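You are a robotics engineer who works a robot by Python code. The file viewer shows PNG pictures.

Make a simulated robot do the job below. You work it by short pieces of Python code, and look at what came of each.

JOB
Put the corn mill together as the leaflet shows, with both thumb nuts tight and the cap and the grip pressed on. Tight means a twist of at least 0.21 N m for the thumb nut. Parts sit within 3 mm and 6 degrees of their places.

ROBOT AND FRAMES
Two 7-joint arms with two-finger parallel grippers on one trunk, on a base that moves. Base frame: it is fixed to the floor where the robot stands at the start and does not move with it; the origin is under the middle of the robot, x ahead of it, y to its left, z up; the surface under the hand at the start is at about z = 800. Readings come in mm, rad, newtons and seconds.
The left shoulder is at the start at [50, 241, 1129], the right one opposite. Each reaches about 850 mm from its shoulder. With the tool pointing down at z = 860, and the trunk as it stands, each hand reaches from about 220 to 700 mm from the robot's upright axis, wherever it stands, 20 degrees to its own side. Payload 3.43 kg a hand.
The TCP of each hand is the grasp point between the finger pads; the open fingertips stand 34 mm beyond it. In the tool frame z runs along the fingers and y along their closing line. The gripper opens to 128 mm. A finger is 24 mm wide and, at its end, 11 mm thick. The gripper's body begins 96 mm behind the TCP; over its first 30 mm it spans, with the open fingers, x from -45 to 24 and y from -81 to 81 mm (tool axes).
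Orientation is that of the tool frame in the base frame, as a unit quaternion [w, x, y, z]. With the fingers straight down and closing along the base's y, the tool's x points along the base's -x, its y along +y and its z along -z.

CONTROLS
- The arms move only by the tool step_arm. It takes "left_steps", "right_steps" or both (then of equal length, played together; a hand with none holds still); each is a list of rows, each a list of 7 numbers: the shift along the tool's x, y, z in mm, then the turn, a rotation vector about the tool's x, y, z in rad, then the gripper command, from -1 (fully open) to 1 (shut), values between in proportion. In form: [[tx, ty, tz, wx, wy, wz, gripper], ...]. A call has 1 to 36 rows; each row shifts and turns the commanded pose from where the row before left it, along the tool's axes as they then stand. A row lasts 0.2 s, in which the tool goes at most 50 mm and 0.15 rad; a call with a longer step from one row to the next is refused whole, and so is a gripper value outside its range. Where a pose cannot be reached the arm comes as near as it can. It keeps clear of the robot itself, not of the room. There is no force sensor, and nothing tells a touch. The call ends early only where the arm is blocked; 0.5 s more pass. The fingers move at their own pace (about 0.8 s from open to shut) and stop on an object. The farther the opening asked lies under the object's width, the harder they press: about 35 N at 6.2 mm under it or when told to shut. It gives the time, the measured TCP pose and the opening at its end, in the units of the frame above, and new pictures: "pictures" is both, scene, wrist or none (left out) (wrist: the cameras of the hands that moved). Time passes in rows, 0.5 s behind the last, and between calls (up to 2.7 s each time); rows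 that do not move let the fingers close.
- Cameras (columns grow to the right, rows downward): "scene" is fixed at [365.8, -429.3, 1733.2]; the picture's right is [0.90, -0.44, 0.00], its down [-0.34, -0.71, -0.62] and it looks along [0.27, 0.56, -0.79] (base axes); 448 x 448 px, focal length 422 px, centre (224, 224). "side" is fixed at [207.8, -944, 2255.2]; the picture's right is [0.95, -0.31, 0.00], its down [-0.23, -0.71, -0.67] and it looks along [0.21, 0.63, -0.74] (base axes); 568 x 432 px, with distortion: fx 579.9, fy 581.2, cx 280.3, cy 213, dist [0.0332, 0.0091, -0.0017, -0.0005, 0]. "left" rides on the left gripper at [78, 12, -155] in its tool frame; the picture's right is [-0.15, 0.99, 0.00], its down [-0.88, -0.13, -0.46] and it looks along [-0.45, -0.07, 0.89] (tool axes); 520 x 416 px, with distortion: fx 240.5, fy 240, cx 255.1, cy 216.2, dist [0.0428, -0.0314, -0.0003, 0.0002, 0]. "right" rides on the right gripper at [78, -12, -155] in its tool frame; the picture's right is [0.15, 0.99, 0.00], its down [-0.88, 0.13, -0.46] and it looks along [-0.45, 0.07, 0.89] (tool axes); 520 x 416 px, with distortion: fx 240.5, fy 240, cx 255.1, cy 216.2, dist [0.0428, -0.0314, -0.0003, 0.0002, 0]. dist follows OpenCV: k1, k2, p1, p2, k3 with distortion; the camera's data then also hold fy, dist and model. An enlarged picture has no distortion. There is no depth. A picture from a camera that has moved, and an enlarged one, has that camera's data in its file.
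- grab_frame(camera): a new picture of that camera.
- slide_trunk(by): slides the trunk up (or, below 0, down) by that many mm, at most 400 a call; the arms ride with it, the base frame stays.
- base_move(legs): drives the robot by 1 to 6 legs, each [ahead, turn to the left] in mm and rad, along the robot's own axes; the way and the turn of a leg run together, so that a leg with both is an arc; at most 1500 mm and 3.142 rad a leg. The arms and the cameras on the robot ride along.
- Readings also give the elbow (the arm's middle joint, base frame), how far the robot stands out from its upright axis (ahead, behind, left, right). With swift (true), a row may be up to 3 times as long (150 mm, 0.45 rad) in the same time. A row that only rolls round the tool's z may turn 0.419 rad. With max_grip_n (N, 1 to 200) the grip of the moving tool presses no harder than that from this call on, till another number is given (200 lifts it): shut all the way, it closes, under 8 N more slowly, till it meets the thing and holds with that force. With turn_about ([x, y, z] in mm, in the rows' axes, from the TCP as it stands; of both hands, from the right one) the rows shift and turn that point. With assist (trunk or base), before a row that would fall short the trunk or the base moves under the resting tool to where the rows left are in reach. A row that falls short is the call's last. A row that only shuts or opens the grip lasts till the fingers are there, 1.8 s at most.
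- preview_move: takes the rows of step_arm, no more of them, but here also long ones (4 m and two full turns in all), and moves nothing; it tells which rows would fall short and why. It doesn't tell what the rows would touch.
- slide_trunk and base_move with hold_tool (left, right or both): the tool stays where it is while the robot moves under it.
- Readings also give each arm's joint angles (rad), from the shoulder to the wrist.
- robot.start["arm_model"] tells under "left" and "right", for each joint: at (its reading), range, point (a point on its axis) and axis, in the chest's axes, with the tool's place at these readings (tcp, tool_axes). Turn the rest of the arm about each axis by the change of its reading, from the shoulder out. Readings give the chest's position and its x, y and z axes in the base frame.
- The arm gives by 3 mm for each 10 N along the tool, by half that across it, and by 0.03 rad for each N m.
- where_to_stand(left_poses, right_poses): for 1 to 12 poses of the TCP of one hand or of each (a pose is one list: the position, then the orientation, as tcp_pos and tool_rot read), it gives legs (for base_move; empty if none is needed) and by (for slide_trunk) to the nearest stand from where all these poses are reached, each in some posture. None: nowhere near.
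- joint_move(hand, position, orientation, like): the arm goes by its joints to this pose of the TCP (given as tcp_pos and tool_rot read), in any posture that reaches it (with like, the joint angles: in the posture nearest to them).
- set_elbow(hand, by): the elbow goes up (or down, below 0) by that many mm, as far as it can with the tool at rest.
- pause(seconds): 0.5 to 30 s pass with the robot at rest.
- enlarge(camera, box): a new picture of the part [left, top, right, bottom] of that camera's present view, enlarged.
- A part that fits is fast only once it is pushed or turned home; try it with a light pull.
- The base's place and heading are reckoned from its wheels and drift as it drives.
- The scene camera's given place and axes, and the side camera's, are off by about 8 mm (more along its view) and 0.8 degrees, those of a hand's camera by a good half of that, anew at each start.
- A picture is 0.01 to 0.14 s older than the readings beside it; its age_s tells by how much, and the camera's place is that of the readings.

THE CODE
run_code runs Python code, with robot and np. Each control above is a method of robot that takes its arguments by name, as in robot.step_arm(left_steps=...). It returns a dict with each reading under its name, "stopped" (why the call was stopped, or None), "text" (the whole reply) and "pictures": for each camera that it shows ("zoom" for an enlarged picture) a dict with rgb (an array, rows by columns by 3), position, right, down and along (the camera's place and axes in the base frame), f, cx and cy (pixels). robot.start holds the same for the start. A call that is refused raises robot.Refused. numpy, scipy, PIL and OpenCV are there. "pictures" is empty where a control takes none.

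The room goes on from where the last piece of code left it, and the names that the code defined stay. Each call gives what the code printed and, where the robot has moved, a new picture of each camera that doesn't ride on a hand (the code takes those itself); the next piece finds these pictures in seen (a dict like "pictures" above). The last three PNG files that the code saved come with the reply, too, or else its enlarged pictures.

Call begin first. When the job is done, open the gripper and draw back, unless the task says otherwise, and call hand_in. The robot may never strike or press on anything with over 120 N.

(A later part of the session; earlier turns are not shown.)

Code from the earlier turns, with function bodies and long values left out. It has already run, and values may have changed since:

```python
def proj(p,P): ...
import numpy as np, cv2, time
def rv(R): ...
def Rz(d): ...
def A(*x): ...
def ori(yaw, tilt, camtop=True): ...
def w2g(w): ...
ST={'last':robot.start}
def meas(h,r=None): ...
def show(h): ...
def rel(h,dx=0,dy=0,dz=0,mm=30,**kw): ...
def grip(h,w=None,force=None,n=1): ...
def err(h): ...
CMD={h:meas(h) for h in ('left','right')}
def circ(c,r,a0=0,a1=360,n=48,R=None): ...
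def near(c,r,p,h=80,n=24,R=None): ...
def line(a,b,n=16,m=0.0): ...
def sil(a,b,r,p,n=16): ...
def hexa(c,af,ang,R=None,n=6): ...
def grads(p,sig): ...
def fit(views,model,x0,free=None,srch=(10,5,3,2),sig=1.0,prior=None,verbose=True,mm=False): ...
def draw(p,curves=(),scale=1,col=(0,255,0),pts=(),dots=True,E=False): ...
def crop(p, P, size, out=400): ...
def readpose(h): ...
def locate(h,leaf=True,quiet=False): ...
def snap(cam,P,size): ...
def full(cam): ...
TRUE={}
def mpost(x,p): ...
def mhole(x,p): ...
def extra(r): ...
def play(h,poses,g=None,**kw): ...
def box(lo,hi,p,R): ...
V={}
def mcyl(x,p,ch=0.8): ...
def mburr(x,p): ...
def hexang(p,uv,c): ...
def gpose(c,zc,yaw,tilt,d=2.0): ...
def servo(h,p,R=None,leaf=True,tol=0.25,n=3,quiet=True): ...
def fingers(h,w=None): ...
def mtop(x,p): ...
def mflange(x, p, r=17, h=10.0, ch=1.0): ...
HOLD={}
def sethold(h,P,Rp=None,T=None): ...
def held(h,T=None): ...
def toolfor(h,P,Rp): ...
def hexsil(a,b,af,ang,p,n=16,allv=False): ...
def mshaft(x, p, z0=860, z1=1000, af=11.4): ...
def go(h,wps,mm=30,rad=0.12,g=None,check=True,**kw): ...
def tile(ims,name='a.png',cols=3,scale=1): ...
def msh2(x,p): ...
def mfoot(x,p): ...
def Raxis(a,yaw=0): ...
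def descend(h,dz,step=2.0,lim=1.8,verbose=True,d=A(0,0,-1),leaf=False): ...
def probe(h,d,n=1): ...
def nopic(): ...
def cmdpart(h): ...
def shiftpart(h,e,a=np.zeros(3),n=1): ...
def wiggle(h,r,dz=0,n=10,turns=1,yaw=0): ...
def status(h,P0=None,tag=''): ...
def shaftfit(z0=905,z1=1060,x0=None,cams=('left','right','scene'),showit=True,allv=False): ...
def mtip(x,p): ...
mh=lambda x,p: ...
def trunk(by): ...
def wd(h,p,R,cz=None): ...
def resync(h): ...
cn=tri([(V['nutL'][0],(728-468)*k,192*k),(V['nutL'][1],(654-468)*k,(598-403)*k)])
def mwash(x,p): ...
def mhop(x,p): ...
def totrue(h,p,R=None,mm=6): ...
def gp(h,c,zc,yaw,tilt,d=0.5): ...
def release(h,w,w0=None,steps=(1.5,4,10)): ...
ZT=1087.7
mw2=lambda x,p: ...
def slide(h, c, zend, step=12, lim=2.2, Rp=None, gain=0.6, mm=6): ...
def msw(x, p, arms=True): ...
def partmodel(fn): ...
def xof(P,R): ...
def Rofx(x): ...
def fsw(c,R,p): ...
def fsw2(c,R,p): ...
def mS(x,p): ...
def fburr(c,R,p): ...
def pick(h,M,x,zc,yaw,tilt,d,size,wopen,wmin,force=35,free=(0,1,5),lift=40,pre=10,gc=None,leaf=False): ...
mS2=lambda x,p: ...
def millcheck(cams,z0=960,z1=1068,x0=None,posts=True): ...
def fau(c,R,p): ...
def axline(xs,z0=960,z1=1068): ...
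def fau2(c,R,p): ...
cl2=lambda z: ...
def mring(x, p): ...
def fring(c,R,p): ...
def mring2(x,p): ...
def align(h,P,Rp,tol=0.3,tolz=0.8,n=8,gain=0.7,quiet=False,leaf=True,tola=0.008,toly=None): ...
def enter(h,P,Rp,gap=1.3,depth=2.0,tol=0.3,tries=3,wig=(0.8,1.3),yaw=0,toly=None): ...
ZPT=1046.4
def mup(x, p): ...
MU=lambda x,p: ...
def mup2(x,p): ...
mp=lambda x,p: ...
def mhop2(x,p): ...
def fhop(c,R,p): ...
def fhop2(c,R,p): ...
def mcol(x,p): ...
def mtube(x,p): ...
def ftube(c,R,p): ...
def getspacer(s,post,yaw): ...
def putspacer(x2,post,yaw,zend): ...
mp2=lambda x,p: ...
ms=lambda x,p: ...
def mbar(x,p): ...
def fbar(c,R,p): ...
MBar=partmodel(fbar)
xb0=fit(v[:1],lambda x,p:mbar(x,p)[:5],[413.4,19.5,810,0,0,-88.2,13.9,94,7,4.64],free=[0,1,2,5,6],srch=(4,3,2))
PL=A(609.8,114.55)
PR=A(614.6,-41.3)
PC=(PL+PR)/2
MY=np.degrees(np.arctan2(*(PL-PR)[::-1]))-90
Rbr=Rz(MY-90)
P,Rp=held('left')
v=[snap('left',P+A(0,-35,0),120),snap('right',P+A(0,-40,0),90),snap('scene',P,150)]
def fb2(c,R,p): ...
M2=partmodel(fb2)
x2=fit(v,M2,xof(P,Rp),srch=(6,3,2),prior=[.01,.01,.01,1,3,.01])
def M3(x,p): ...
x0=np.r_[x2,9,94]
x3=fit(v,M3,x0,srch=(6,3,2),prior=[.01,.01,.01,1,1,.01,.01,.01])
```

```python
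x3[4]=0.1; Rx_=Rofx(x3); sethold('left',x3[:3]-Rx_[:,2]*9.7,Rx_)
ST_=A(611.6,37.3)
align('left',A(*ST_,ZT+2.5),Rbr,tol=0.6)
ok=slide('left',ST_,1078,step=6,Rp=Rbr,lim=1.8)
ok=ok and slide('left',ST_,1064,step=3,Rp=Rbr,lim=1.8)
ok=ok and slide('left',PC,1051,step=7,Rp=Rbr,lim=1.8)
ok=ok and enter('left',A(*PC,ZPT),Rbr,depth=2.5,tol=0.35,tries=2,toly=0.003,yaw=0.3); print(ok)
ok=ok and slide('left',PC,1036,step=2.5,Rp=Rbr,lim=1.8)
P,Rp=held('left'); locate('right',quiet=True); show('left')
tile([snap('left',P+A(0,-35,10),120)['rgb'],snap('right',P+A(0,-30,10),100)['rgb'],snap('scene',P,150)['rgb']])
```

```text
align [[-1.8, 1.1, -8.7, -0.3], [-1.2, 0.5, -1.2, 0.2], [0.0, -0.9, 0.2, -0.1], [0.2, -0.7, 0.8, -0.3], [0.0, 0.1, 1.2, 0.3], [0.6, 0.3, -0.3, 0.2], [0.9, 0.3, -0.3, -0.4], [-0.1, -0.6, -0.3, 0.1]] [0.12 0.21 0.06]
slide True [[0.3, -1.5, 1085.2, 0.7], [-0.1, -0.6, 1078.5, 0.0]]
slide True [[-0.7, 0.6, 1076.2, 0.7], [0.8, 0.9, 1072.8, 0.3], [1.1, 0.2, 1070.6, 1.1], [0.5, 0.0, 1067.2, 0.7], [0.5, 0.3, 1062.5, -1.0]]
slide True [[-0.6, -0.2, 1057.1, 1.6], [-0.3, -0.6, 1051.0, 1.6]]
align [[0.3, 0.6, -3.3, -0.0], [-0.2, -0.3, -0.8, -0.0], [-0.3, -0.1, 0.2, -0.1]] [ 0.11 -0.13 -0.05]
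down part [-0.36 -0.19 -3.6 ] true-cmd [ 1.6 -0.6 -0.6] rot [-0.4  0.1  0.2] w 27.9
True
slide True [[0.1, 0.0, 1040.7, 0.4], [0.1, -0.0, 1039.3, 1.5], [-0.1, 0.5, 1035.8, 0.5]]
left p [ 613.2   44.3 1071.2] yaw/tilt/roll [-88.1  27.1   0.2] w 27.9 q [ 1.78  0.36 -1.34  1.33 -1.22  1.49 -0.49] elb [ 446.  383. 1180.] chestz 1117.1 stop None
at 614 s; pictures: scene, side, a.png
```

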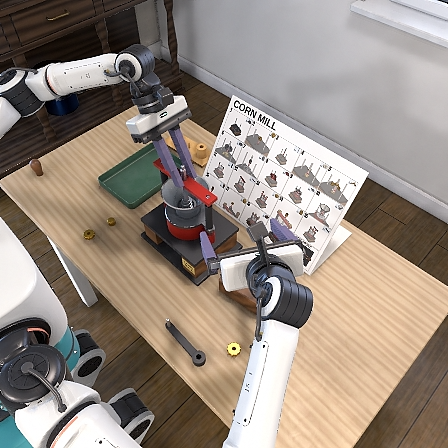

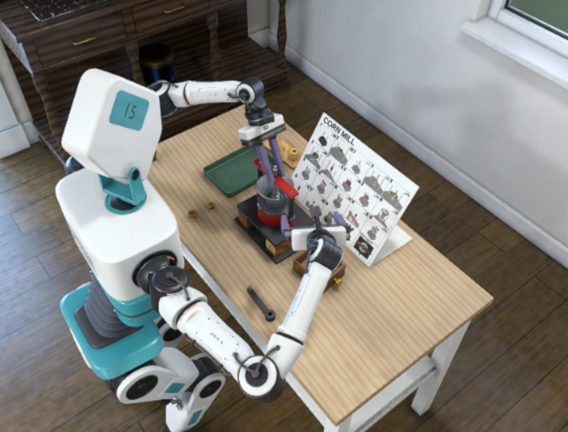

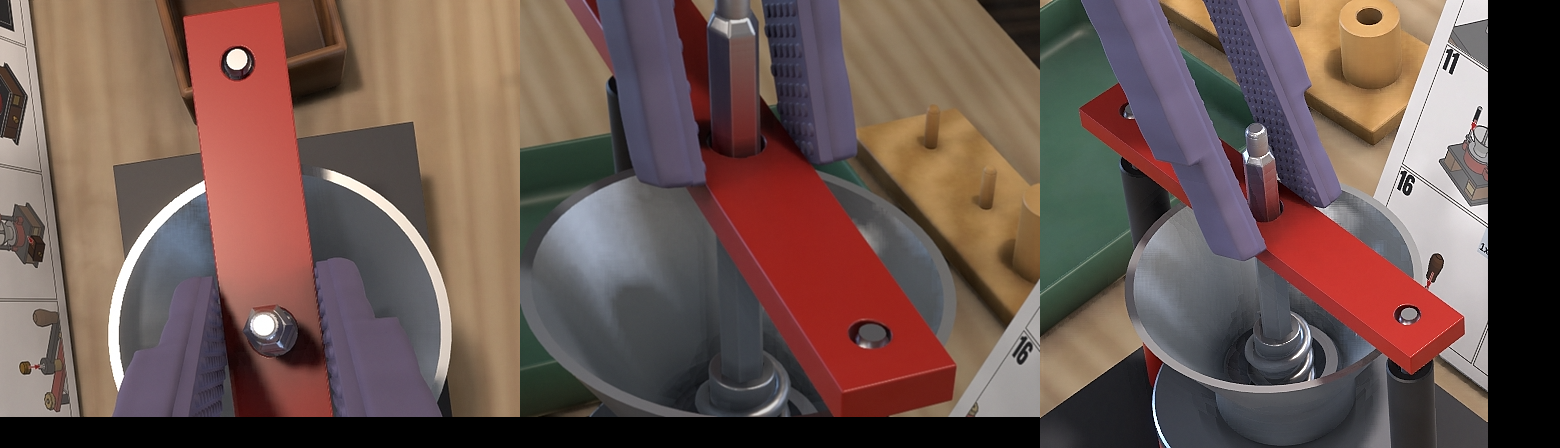

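```python
ok=slide('left',PC,1021,step=6,Rp=Rbr,lim=2.0)
ok=ok and slide('left',PC,1014,step=1.5,Rp=Rbr,lim=1.6)
P,Rp=held('left'); print(P); assert abs(P[2]-1017.3)<1.5
shiftpart('left',A(0,0,1.5)); release('left',48)
p,R=CMD['left']; go('left',[(p+A(0,0,95),None)],mm=14)
go('left',[(A(520,200,1120),ori(-80,40)),(A(440,330,900),ori(-90,60))],g=w2g(80)); locate('left',leaf=False); show('left')
locate('right',quiet=True)
V['nutL']=[snap('left',cn[0]-A(0,0,8),45),snap('scene',cn[0],45)]
tile([V['nutL'][0]['rgb'],crop(V['nutL'][1],cn[0]-A(0,0,8),50,448)['rgb'],snap('right',A(*PC,1025),130)['rgb']],scale=1.15)
```

```text
slide True [[-0.4, 0.2, 1030.2, 0.5], [0.0, -0.2, 1024.6, 0.9], [0.2, 0.6, 1020.8, 0.7]]
slide False [[0.3, 0.1, 1019.2, -0.1], [-0.1, -0.0, 1018.8, 1.1], [-0.0, -0.0, 1018.7, 2.4]]
[ 612.16   36.58 1018.67]
left p [441.2 327.8 900.2] yaw/tilt/roll [-89.9  59.9   0.1] w 79.8 q [ 1.02  1.61 -1.36  1.9  -0.53  1.13 -1.71] elb [ 166.  603. 1118.] chestz 1116.7 stop None
at 627 s; pictures: scene, side, a.png
```

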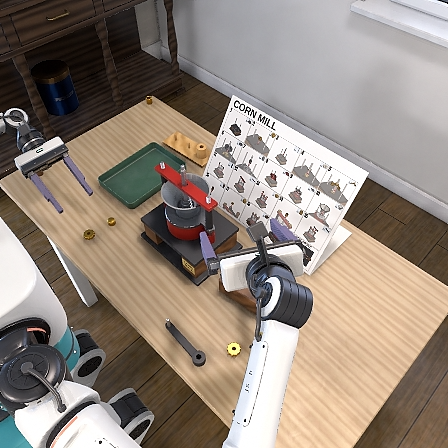

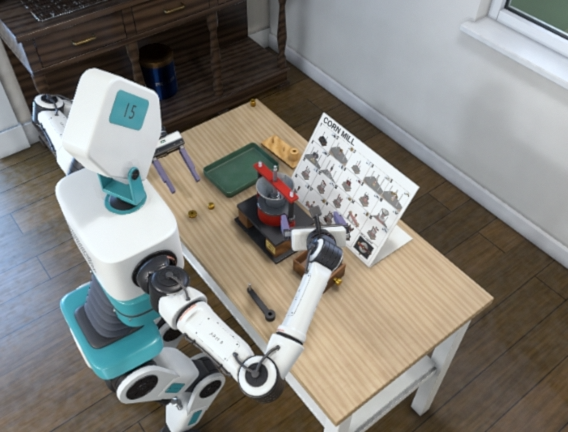

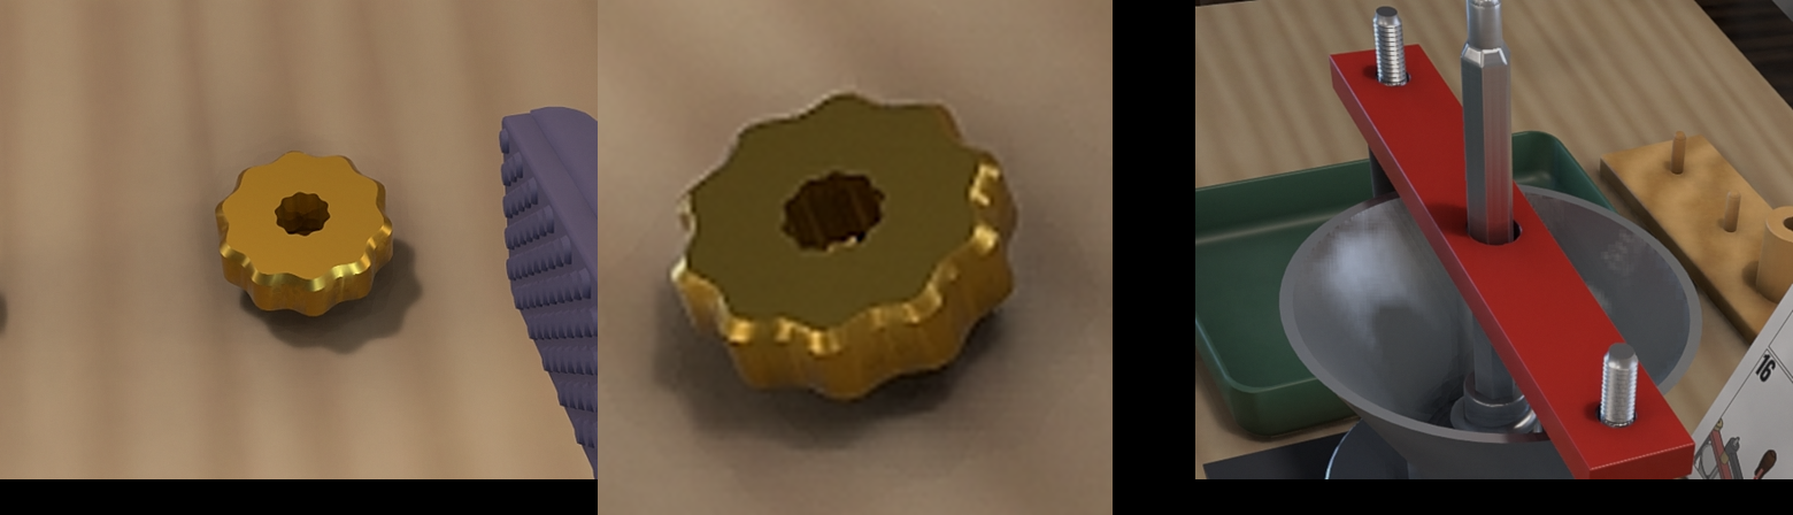

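```python
def lobed(c,R,r0,a,a0=0,a1=360,n=100):
    t=np.radians(np.linspace(a0,a1,n)); r=r0+a*np.cos(10*t); return c+np.stack([r*np.cos(t),r*np.sin(t),0*t],1)@R.T
def mnut(x,p):
    c=x[:3]; R=Rofx(x); d=R.T@(p['position']-c); a=np.degrees(np.arctan2(d[1],d[0]))
    return [lobed(c,R,x[6],x[7]),lobed(c,R,x[8],x[9],n=60),lobed(c-R[:,2]*x[10],R,x[11],x[7],a-60,a+60,40)]
v=V['nutL']; res=[]
for a in (0,9,18,27):
    x=fit(v,mnut,[*cn[0],0,0,a,14.2,0.7,4.6,0.25,10,15.2],free=[0,1,2,5,6,8,10,11],srch=(6,3,2)); res.append(x)
tile([draw(v[0],mnut(x,v[0])) for x in res],cols=4,scale=0.9)
```

```text
fit [423.11 243.97 817.1    0.     0.    -1.67  14.86   0.7    4.59   0.25   9.17  16.27] med 0.62 inl 0.71
fit [423.4  243.95 817.06   0.     0.    18.21  13.78   0.7    4.67   0.25   9.07  15.11] med 0.30 inl 0.90
fit [423.4  243.95 817.06   0.     0.    18.24  13.77   0.7    4.67   0.25   9.06  15.11] med 0.31 inl 0.91
fit [423.4  243.95 817.06   0.     0.    18.2   13.78   0.7    4.67   0.25   9.06  15.12] med 0.31 inl 0.91
at 627 s; pictures: a.png
```

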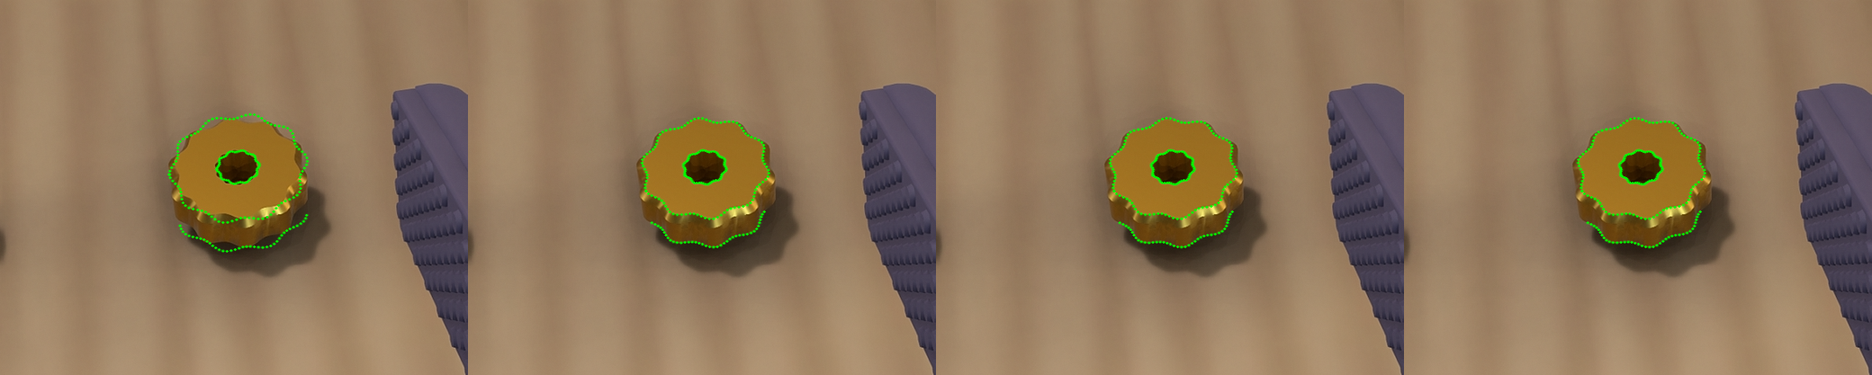

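```python
NUT=res[1].copy()
def fnut(c,R,p):
    d=R.T@(p['position']-c); a=np.degrees(np.arctan2(d[1],d[0]))
    return [lobed(c,R,13.78,0.7,a-55,a+55,36),lobed(c,R,13.78,0.7,a+125,a+235,36),lobed(c,R,4.67,0.25,n=60),lobed(c-R[:,2]*9.06,R,15.11,0.7,a-50,a+50,30)]
MN=partmodel(fnut)
p,R=gp('left',NUT,807.5,-89.8,0,12)
go('left',[(A(430,270,930),ori(-90,25)),(p+A(0,0,45),R)],g=w2g(54))
x2=pick('left',MN,NUT[:6],807.5,-89.8,0,12,55,54,24,pre=16,force=35); show('left'); print(ST['last']['text'])
```

```text
fit [423.2  242.79 817.06   0.     0.    18.16] med 0.23 inl 0.98
at grasp [-1.46  0.7   1.07]
fit [423.11 243.54 817.06   0.     0.    18.27] med 0.25 inl 0.99
width 28.6
fit [420.88 244.06 817.06   0.     0.    17.56] med 0.22 inl 0.93
fit [422.21 242.81 856.19  -0.09  -0.02  17.58] med 0.22 inl 0.98
slip [0.   0.01 0.   0.   0.   0.03] hold [-0.02 -0.74 24.91] w 28.6
left p [420.9 242.6 880.9] yaw/tilt/roll [-90.2   0.3   0.2] w 28.6 q [ 1.38  0.95 -1.38  2.35 -1.62  1.68 -0.18] elb [ 350.  533. 1085.] chestz 1119.2 stop None
time: 635.0
left_tcp_pos: [325.3, 360.8, 880.9]
left_tool_rot: [0.001, 0.808, -0.589, -0.002]
left_width: 28.6
left_joint angles: [1.384, 0.951, -1.377, 2.347, -1.616, 1.679, -0.182]
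left_elbow: [167.8, 615.4, 1084.9]
right_tcp_pos: [594.0, -16.2, 1098.7]
right_tool_rot: [-0.314, 0.674, 0.544, 0.389]
right_width: 127.7
right_joint angles: [1.431, 1.463, -1.089, 1.962, -0.894, 0.991, -0.62]
right_elbow: [344.2, -410.5, 1122.8]
left joints allow a turn about the tool's z of: [2.793, -3.142]
trunk travel left (down, up): [-288.0, 113.0]
robot x, y, heading: [79.8, 79.4, 0.303]
stands out: [543.0, 280.0, 545.0, 609.0]
chest position: [81.6, 81.2, 1119.2]
chest axes: [[0.9535, 0.3015, 0.0], [-0.3015, 0.9535, 0.0], [0.0, 0.0, 1.0]]
at 635 s; pictures: scene, side, a.png
```

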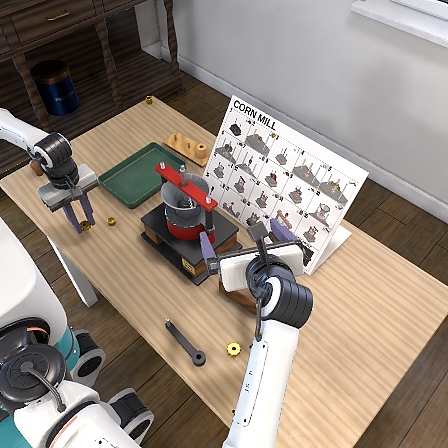

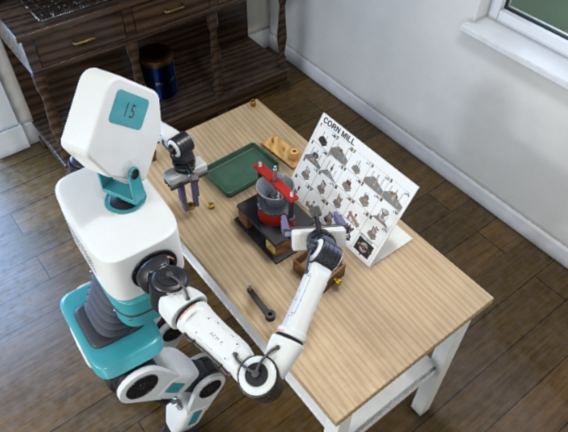

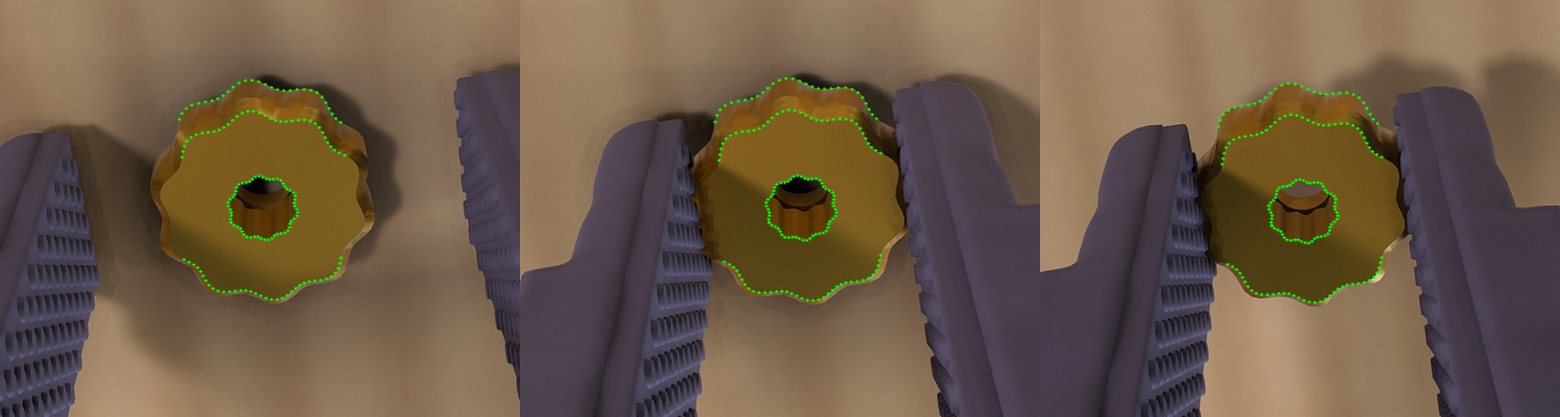

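```python
Rn0=HOLD['left'][1]
def Rnut(h,yaw): return ori(yaw,0)@HOLD[h][1]
def level(h,yaw):
    R=Rnut(h,yaw); return Rz(xof(A(0,0,0),R)[5])
go('left',[toolfor('left',A(470,240,1000),level('left',-50)),toolfor('left',A(560,180,1100),level('left',20)),toolfor('left',A(*PL,1100),level('left',90)),toolfor('left',A(*PL,ZPT+17+8),level('left',90))],mm=25,rad=0.14); show('left')
print([l for l in ST['last']['text'].split('\n') if 'allow' in l])
go('right',[(A(545,-95,1045),ori(62,72))]); show('right')
locate('right'); locate('left'); P,Rp=held('left')
v=[snap('left',P,55),snap('right',P-A(0,0,15),50),snap('scene',P,50)]
x2=fit(v[:1],MN,xof(P,Rp),free=[0,1,5],srch=(5,3,2)); print(xof(P,Rp))
tile([draw(q,MN(x2,q)+[circ([*PL,ZPT],2.95,n=16),near(x2[:3]-A(0,0,17),9,q)]) for q in v],scale=1.15)
```

```text
left p [ 611.7  112.3 1095.8] yaw/tilt/roll [90.   0.4  0.4] w 28.6 q [ 2.14  0.21 -1.81  1.14 -1.03  1.7   2.48] elb [ 416.  337. 1278.] chestz 1116.6 stop None
["left joints allow a turn about the tool's z of: [5.585, -0.873]"]
right p [ 544.4  -92.8 1044.8] yaw/tilt/roll [61.7 72.   0.2] w 127.7 q [ 1.18  1.4  -1.14  2.23 -0.99  0.47 -0.64] elb [ 214. -490. 1096.] chestz 1116.6 stop None
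right leaf n 126 med 0.06 true-read [ 1.1  -0.49 -0.49] [-0.17 -0.12 -0.02]
left leaf n 63 med 0.05 true-read [0.55 0.87 0.27] [0.03 0.   0.  ]
fit [ 612.17  113.24 1070.77   -0.04   -0.16 -162.26] med 0.22 inl 0.99
[ 612.14  113.24 1070.77   -0.04   -0.16 -162.34]
at 644 s; pictures: scene, side, a.png
```

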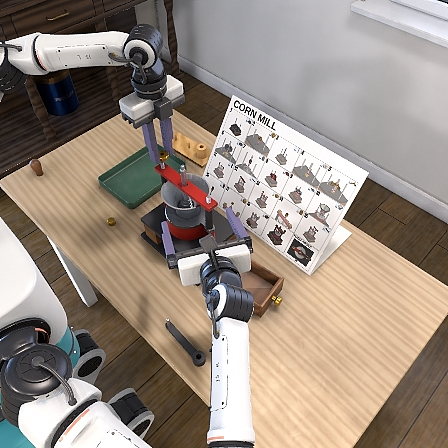

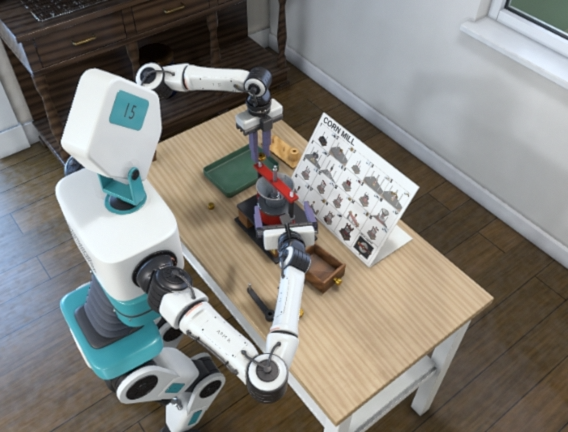

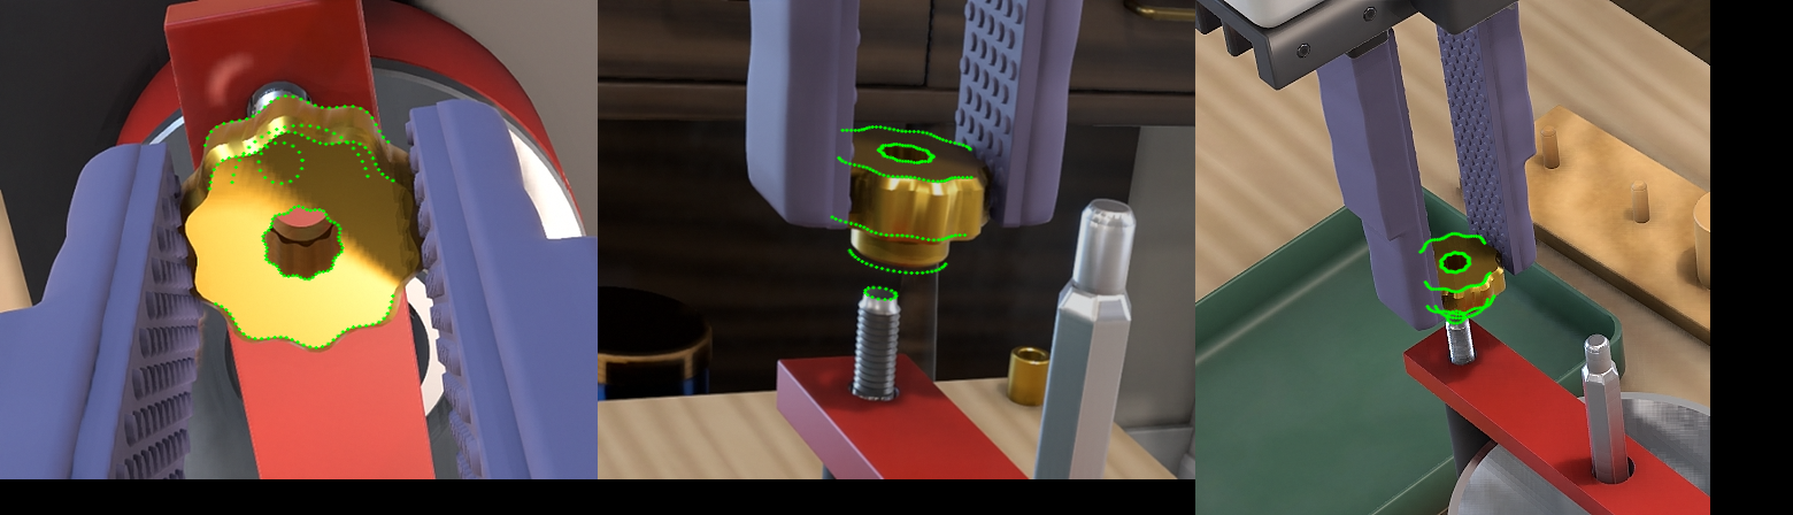

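```python
Rx_=Rofx(x2); sethold('left',x2[:3]-Rx_[:,2]*16,Rx_); Rn=Rz(x2[5])
align('left',A(*PL,ZPT+1.3),Rn,tol=0.3,tolz=0.6,tola=0.006)
ok=slide('left',PL,1029,step=1.5,Rp=Rn,lim=1.4)
P,Rp=held('left'); locate('right',quiet=True); print(P)
tile([snap('left',P+A(0,0,16),55)['rgb'],snap('right',A(*PL,1040),50)['rgb']],scale=1.15)
```

```text
align [[-2.4, 1.3, -7.1, -0.0], [1.0, 0.1, -1.2, 0.0], [-0.1, -0.2, -0.4, -0.0]] [ 0.04  0.15 -0.03]
slide False [[0.2, 0.4, 1046.5, -0.1], [0.3, -0.2, 1045.7, 0.6], [0.0, -0.3, 1044.3, 0.7], [-0.0, -0.3, 1042.5, 0.4], [-0.0, -0.3, 1040.6, -0.0], [-0.4, -0.1, 1038.8, -0.3], [-0.4, -0.1, 1037.9, 0.3], [0.1, -0.3, 1036.1, -0.0], [0.1, -0.1, 1034.7, 0.1], [0.1, -0.1, 1034.3, 1.2], [0.0, 0.3, 1033.4, 1.8]]
[ 609.82  114.89 1033.44]
at 650 s; pictures: scene, side, a.png
```

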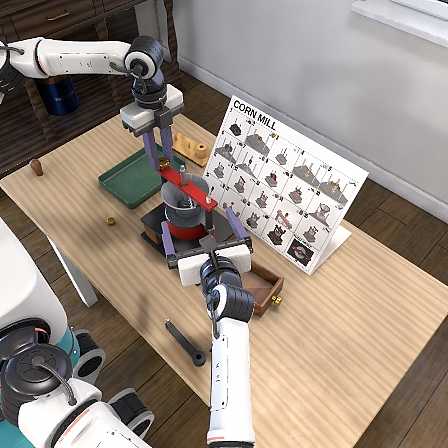

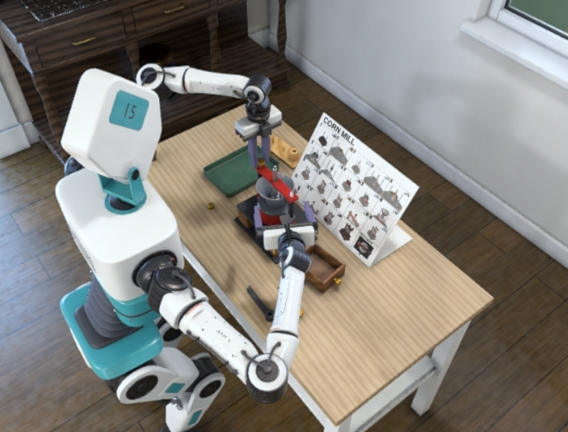

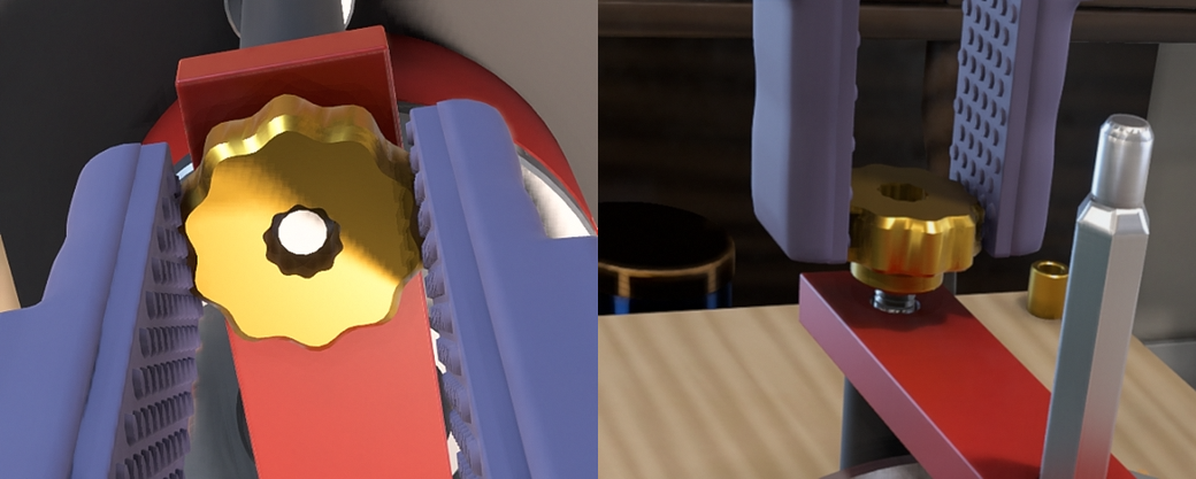

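```python
lib=r'''
def turn(h,deg,dz=0.0,rad=0.2):
    P,Rp=cmdpart(h); n=max(1,int(np.ceil(abs(np.radians(deg))/rad)))
    return play(h,[toolfor(h,P+A(0,0,dz*(i+1)/n),Rz(-deg*(i+1)/n)@Rp) for i in range(n)])
def lagz(h):
    p,R,_=readpose(h); return np.degrees(rv(R@CMD[h][1].T))[2],p-CMD[h][0]
def nutobs(cam,post,x0):
    locate(cam,quiet=True); q=snap(cam,A(*post,1040),45)
    def m(x,p):
        c=x[:3]; R=Rofx(x); d=R.T@(p['position']-c); a=np.degrees(np.arctan2(d[1],d[0]))
        return [lobed(c,R,4.67,0.0,a+110,a+250,20),near(c-R[:,2]*15.8,8.9,p,60,24),lobed(c,R,13.78,0.7,a-40,a+40,30),lobed(c-R[:,2]*9.06,R,15.11,0.7,a-40,a+40,30)]
    x=fit([q],m,x0,free=[2,5],srch=(5,3,2),verbose=False); return x,draw(q,m(x,q))
'''
open('lib14.py','w').write(lib); exec(lib)
ims=[]; tot=0; print(lagz('left'))
zn=P[2]+16
for i in range(6):
    turn('left',30,-0.1); tot+=30; a,e=lagz('left'); locate('left',False,True)
    x,im=nutobs('right',PL,A(*PL,zn,0,0,xof(*held('left'))[5])); zn=x[2]; ims.append(im[60:360,110:410])
    print(tot,'lag %.2f'%a,e.round(1),'nut z %.2f'%x[2],'q7',ST['last']['left_joint angles'][6],'w',ST['last']['left_width'])
    if a>1.0: break
tile(ims,cols=6)
```

```text
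(np.float64(0.2373132676194211), array([ 0.88, -2.26,  2.02]))
30 lag 0.43 [ 1.4 -1.4  2. ] nut z 1049.14 q7 2.007 w 28.6
60 lag 0.28 [ 1.7 -2.1  2.1] nut z 1049.00 q7 1.497 w 28.6
90 lag 0.15 [ 2.5 -2.   2. ] nut z 1049.03 q7 0.981 w 28.6
120 lag 0.26 [ 2.3 -2.5  2.1] nut z 1048.90 q7 0.471 w 28.6
150 lag 0.13 [ 2.4 -1.8  3.1] nut z 1048.75 q7 -0.045 w 28.6
180 lag -0.05 [ 2.7 -2.4  2.9] nut z 1048.63 q7 -0.571 w 28.6
at 656 s; pictures: scene, side, a.png
```

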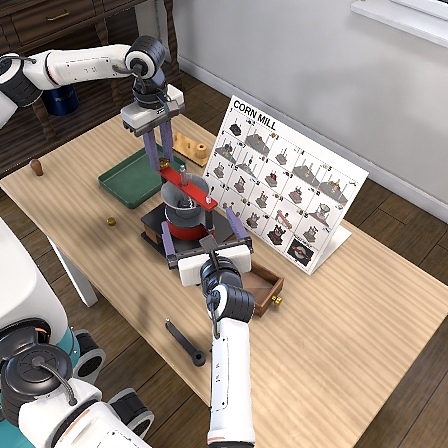

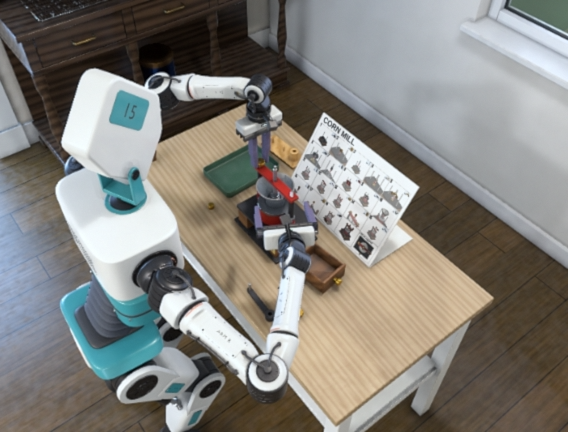

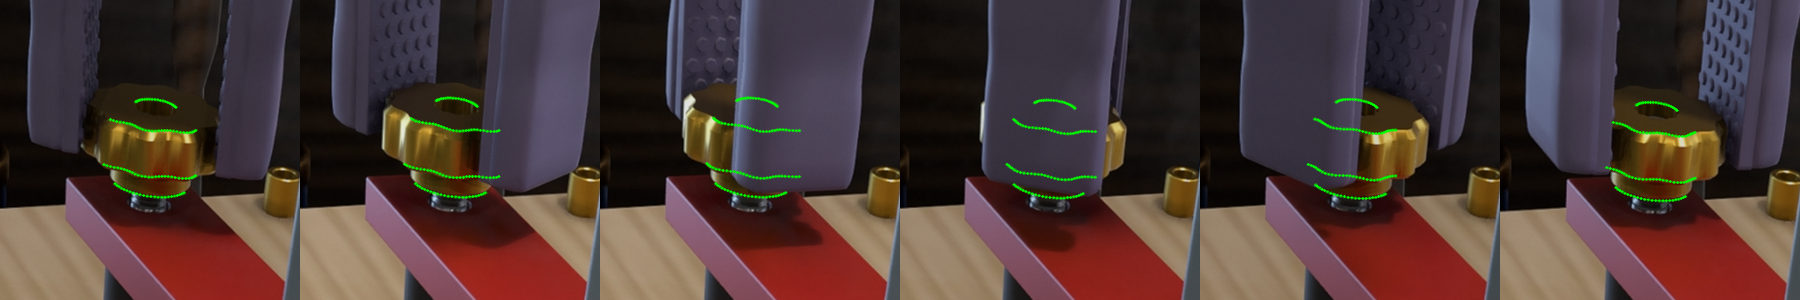

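```python
lib=r'''
def roll(h,deg,dz=0.0,rad=0.2,g=None):
    p,R=CMD[h]; n=max(1,int(np.ceil(abs(np.radians(deg))/rad)))
    ax=R[:,2]
    return play(h,[(p+A(0,0,dz*(i+1)/n),R@Rz(deg*(i+1)/n)) for i in range(n)],g)
def q7(h): return ST['last'][h+'_joint angles'][6]
def stroke(h,step=36,lim=0.9,pitch=1.25,maxdeg=999,log=None):
    tot=0; L=[]
    while q7(h)-np.radians(step)>-2.93 and tot<maxdeg:
        roll(h,step,-pitch*step/360); tot+=step; a,e=lagz(h); L.append([round(float(a),2),*e.round(1).tolist()])
        if a>lim: break
    print('stroke',tot,'q7',q7(h),L); return tot,a
def regrip(h,cam,post,zn,back):
    release(h,48,steps=(4,)); roll(h,-back,rad=0.4)
    x,im=nutobs(cam,post,A(*post,zn,0,0,xof(*held(h,meas(h)))[5])); zn=x[2]
    locate(h,quiet=True); Rn=Rz(xof(*held(h))[5])
    align(h,A(*post,zn-16+0.3),Rn,tol=0.45,tolz=0.7,n=4,tola=0.01,quiet=True)
    e=held(h)[0]-A(*post,zn-16); off=TRUE[h][0]-CMD[h][0]
    q=snap(h,A(*post,zn),55); xn=fit([q],MN,A(*post,zn,0,0,xof(*held(h))[5]),free=[0,1,5],srch=(8,5,3,2),verbose=False)
    d=(xn[5]-xof(*held(h))[5]+18)%36-18
    if abs(d)>1.5: roll(h,-d)
    grip(h,None,force=35); print('regrip: nut',xn[:3].round(2),'err',e.round(1),'dyaw %.1f'%d,'off',off.round(1),'w',ST['last'][h+'_width'],'q7',q7(h))
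    return zn,im,draw(q,MN(xn,q))
'''
open('lib15.py','w').write(lib); exec(lib)
rel('left',dx=1.3,dz=1.0)
t,a=stroke('left'); tot+=t
zn,im1,im2=regrip('left','right',PL,zn-1.25*t/360,288)
t,a=stroke('left'); tot+=t
zn,im3,im4=regrip('left','right',PL,zn-1.25*t/360,t)
tile([im1,im2,im3,im4],cols=4,scale=0.8)
```

```text
stroke 108 q7 -2.454 [[-0.05, 0.8, -2.4, 1.8], [-0.17, 0.9, -2.2, 1.8], [-0.04, 0.8, -2.0, 1.5]]
regrip: nut [ 609.9   114.88 1048.22] err [-0.  -0.   0.9] dyaw -0.3 off [ 1.3 -1.7  1.8] w 28.6 q7 2.398
stroke 288 q7 -2.449 [[0.21, 1.5, -2.5, 2.0], [0.05, 1.3, -2.2, 1.9], [-0.23, 1.2, -2.2, 2.0], [0.06, 0.9, -1.4, 0.2], [-0.17, 0.7, -1.8, 1.3], [-0.06, 0.6, -1.6, 1.1], [-0.17, 0.8, -2.2, 0.9], [0.01, 0.8, -2.0, 1.0]]
regrip: nut [ 609.86  114.91 1047.28] err [0.1 0.  1. ] dyaw 0.0 off [ 1.2 -0.6  2.8] w 28.8 q7 2.391
at 684 s; pictures: scene, side, a.png
```

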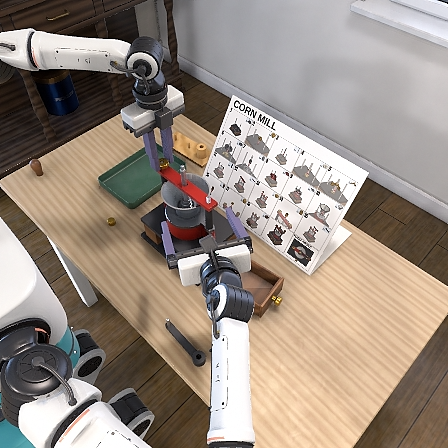

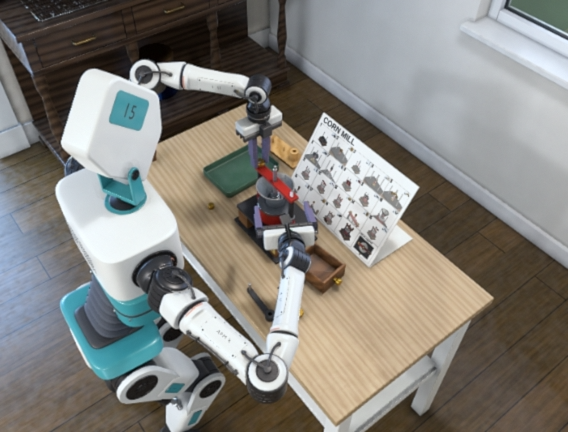

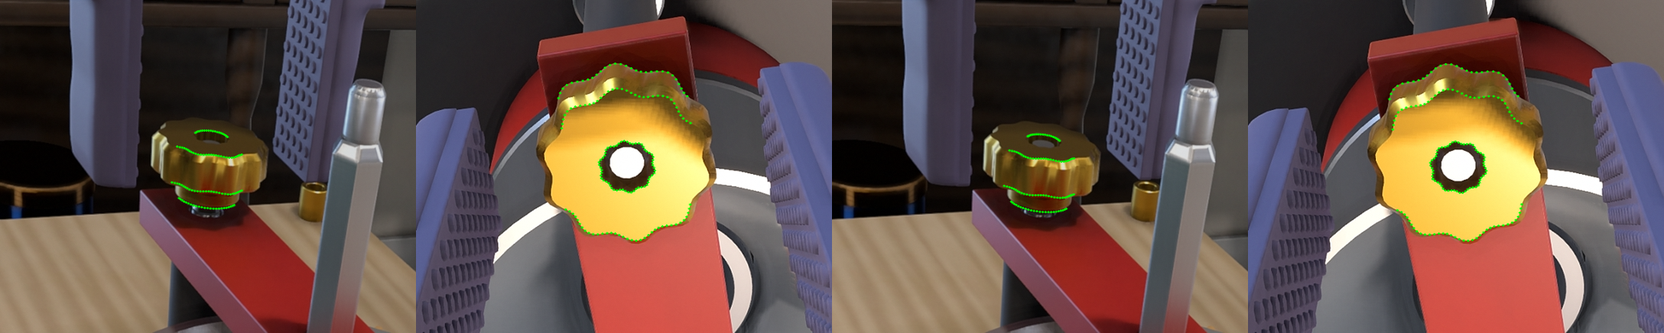

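```python
t,a=stroke('left',lim=0.7); tot+=t
assert a<0.7
zn,im1,im2=regrip('left','right',PL,zn-1.25*t/360,t)
t,a=stroke('left',step=12,lim=0.7); tot+=t
if a<0.7: zn,im3,im4=regrip('left','right',PL,zn-1.25*t/360,t)
tile([im1,im2,im3,im4],cols=4,scale=0.8)
```

```text
stroke 288 q7 -2.447 [[-0.19, 0.7, -1.4, 2.8], [-0.04, 0.8, -1.6, 2.7], [-0.16, 0.7, -1.8, 2.2], [0.13, 1.0, -1.8, 2.5], [-0.05, 0.9, -2.0, 2.7], [-0.24, 0.5, -1.0, 1.8], [-0.15, 0.4, -1.3, 2.0], [0.12, 0.3, -1.5, 1.9]]
regrip: nut [ 609.82  114.85 1046.28] err [0.  0.4 0.1] dyaw 0.4 off [ 1.3 -1.3  4.2] w 28.6 q7 2.391
stroke 312 q7 -2.864 [[-0.15, 1.1, -1.2, 3.2], [-0.05, 1.6, -1.3, 3.7], [-0.04, 1.7, -1.0, 3.4], [0.08, 0.4, -2.1, 3.6], [0.11, 0.2, -2.4, 3.3], [-0.04, 0.9, -1.9, 3.9], [-0.08, 0.5, -2.5, 3.9], [-0.03, 0.7, -2.9, 4.0], [-0.08, 0.5, -2.2, 4.1], [-0.03, 0.4, -2.9, 4.0], [-0.11, 0.5, -2.3, 4.4], [-0.1, 0.4, -2.6, 4.0], [0.12, 0.5, -3.1, 4.4], [-0.19, 0.6, -3.3, 4.2], [-0.11, 0.7, -2.8, 3.7], [-0.07, 0.1, -3.0, 4.6], [-0.17, -0.4, -3.2, 4.4], [-0.32, 0.5, -3.0, 3.5], [-0.08, 0.7, -2.1, 3.4], [-0.31, 0.4, -1.6, 3.7], [-0.01, -0.1, -2.1, 3.9], [-0.21, 0.1, -1.9, 3.7], [0.04, 0.1, -1.7, 3.6], [-0.16, 0.3, -2.2, 4.2], [-0.14, -0.2, -1.6, 3.9], [0.11, 0.2, -1.9, 4.0]]
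regrip: nut [ 609.85  114.93 1045.24] err [ 0.2  0.3 -0.1] dyaw 12.5 off [ 1.  -1.3  5.3] w 28.6 q7 2.601
at 731 s; pictures: scene, side, a.png
```

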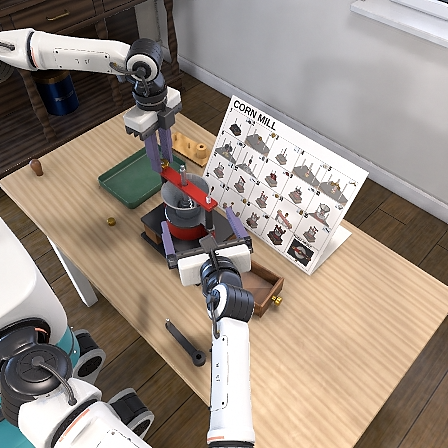

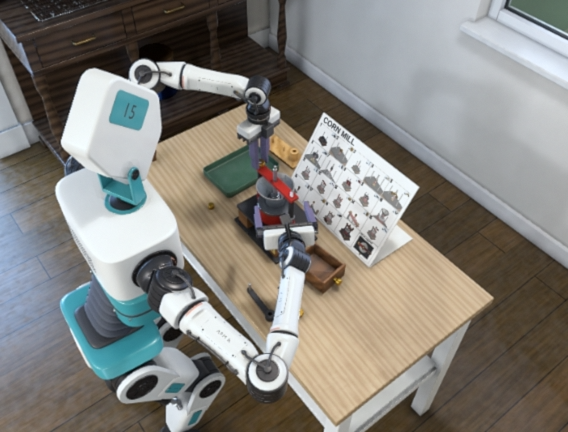

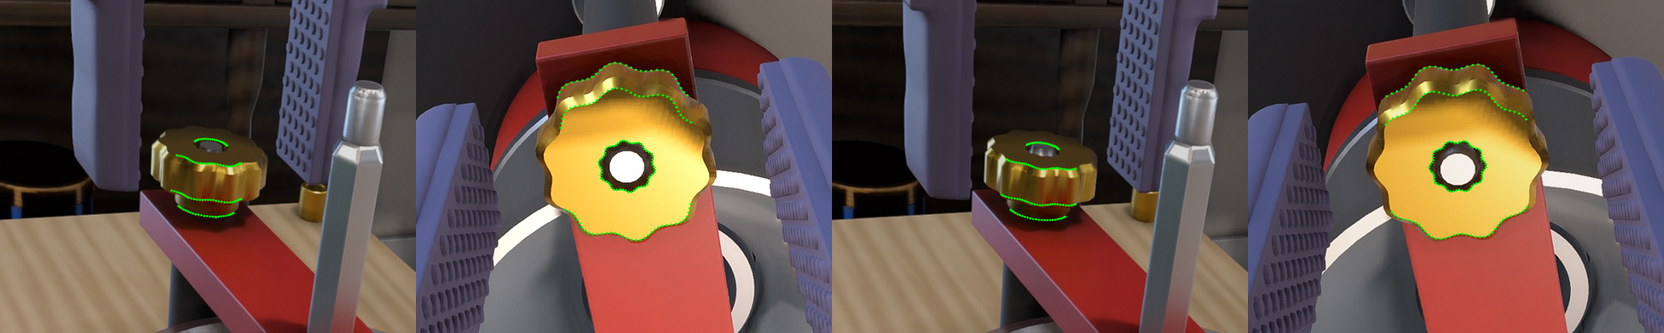

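```python
def fine(h,step=6,lim=0.5,pitch=1.25,maxdeg=999):
    tot=0; L=[]
    while q7(h)-np.radians(step)>-2.93 and tot<maxdeg:
        q0=q7(h); roll(h,step,-pitch*step/360); tot+=step; a=err(h)[1][2]; L.append((round(float(a),2),round(float(np.degrees(q0-q7(h))),1)))
        if a>lim: break
    print('fine',tot,'q7',q7(h),L,err(h)[0].round(1),ST['last']['chest position']); return tot,a
t,a=fine('left'); tot+=t
locate('left',False,True); x,im=nutobs('right',PL,A(*PL,zn-1.25*t/360,0,0,xof(*held('left'))[5])); print(x)
tile([im,snap('left',x[:3],55)['rgb']])
```

```text
fine 324 q7 -2.855 [(0.15, 5.6), (0.14, 5.4), (-0.07, 5.7), (0.08, 5.5), (0.33, 5.4), (0.0, 5.8), (0.15, 5.3), (-0.07, 5.9), (-0.01, 5.4), (-0.19, 5.9), (0.07, 5.5), (-0.03, 5.8), (0.16, 5.5), (0.33, 5.5), (0.23, 6.2), (-0.02, 6.0), (0.38, 5.3), (0.26, 6.0), (0.17, 5.8), (-0.02, 5.9), (0.14, 5.6), (0.27, 5.6), (0.02, 6.1), (0.31, 5.4), (0.2, 5.9), (0.07, 5.9), (0.38, 5.6), (0.27, 5.9), (0.22, 5.8), (0.07, 6.5), (-0.01, 5.8), (0.14, 5.7), (-0.07, 6.1), (0.16, 5.7), (0.0, 6.0), (0.16, 5.5), (-0.02, 6.0), (0.35, 5.6), (0.08, 6.0), (0.07, 5.9), (0.33, 5.7), (0.23, 6.0), (0.27, 5.7), (0.22, 5.9), (0.34, 6.2), (0.45, 5.8), (0.27, 6.0), (0.5, 5.8), (0.4, 5.9), (0.44, 5.7), (0.25, 6.3), (0.15, 5.8), (0.49, 6.0), (0.42, 5.8)] [ 0.2 -1.5  6. ] [81.1, 82.8, 1116.8]
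[ 609.8   114.55 1044.02    0.      0.   -108.73]
at 760 s; pictures: scene, side, a.png
```

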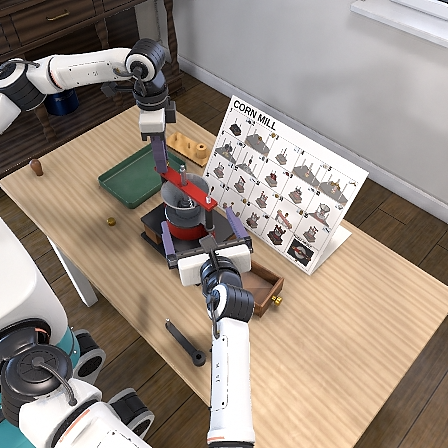

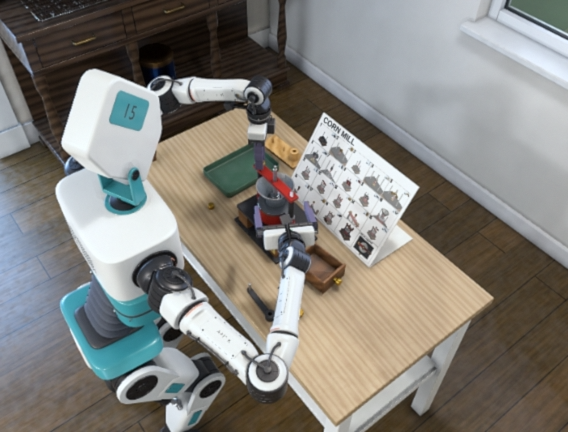

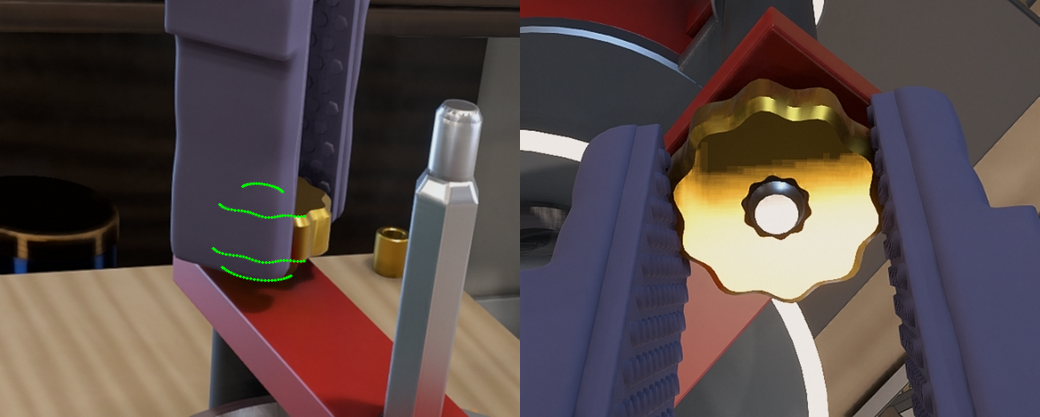

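```python
def inhand(h,post,zn):
    locate(h,False,True); xe=xof(*held(h)); q=snap(h,xe[:3]+A(0,0,16),55); res=[]
    for d in (0,12,-12):
        x=fit([q],MN,xe+A(0,0,16,0,0,d),free=[0,1,5],srch=(8,5,3,2),verbose=False)
        U=proj(q,np.vstack(MN(x,q))); res.append((np.mean([np.min(np.linalg.norm(U-e,axis=1)) for e in q['E']]),(x[5]-xe[5]+18)%36-18))
    return min(res)[1]
print('nut in hand',inhand('left',PL,1044),'lag',lagz('left')[0],q7('left'))
release('left',48,steps=(4,)); print('open: lag',lagz('left')[0],q7('left'))
zn,im1,im2=regrip('left','right',PL,1044.1,288)
print('nut in hand',inhand('left',PL,zn),'lag',lagz('left')[0])
for i in range(10):
    roll('left',5); a=lagz('left')[0]; print(5*(i+1),'lag %.2f'%a,'nut in hand %.1f'%inhand('left',PL,zn),'w',ST['last']['left_width'])
    if a>0.85: break
tile([im1,im2,snap('left',A(*PL,zn),55)['rgb']],scale=0.8)
```

```text
nut in hand 0.6519656266829088 lag 0.40863228251158296 -2.855
open: lag -0.020480198120962176 -2.862
regrip: nut [ 609.99  114.9  1044.14] err [0.  0.2 0.1] dyaw 0.6 off [ 1.  -1.8  5.6] w 28.8 q7 2.014
nut in hand 0.6672365733353729 lag -0.011162589050552901
5 lag 0.13 nut in hand 0.7 w 28.8
10 lag 0.16 nut in hand 0.6 w 28.8
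15 lag 0.41 nut in hand 0.6 w 28.8
20 lag 0.52 nut in hand 0.6 w 28.8
25 lag 0.27 nut in hand 0.6 w 28.8
30 lag 0.41 nut in hand 0.6 w 28.8
35 lag 0.50 nut in hand 0.8 w 28.8
40 lag 0.37 nut in hand 0.9 w 28.8
45 lag 0.54 nut in hand 1.0 w 28.8
50 lag 0.48 nut in hand 1.1 w 28.8
at 773 s; pictures: scene, side, a.png
```

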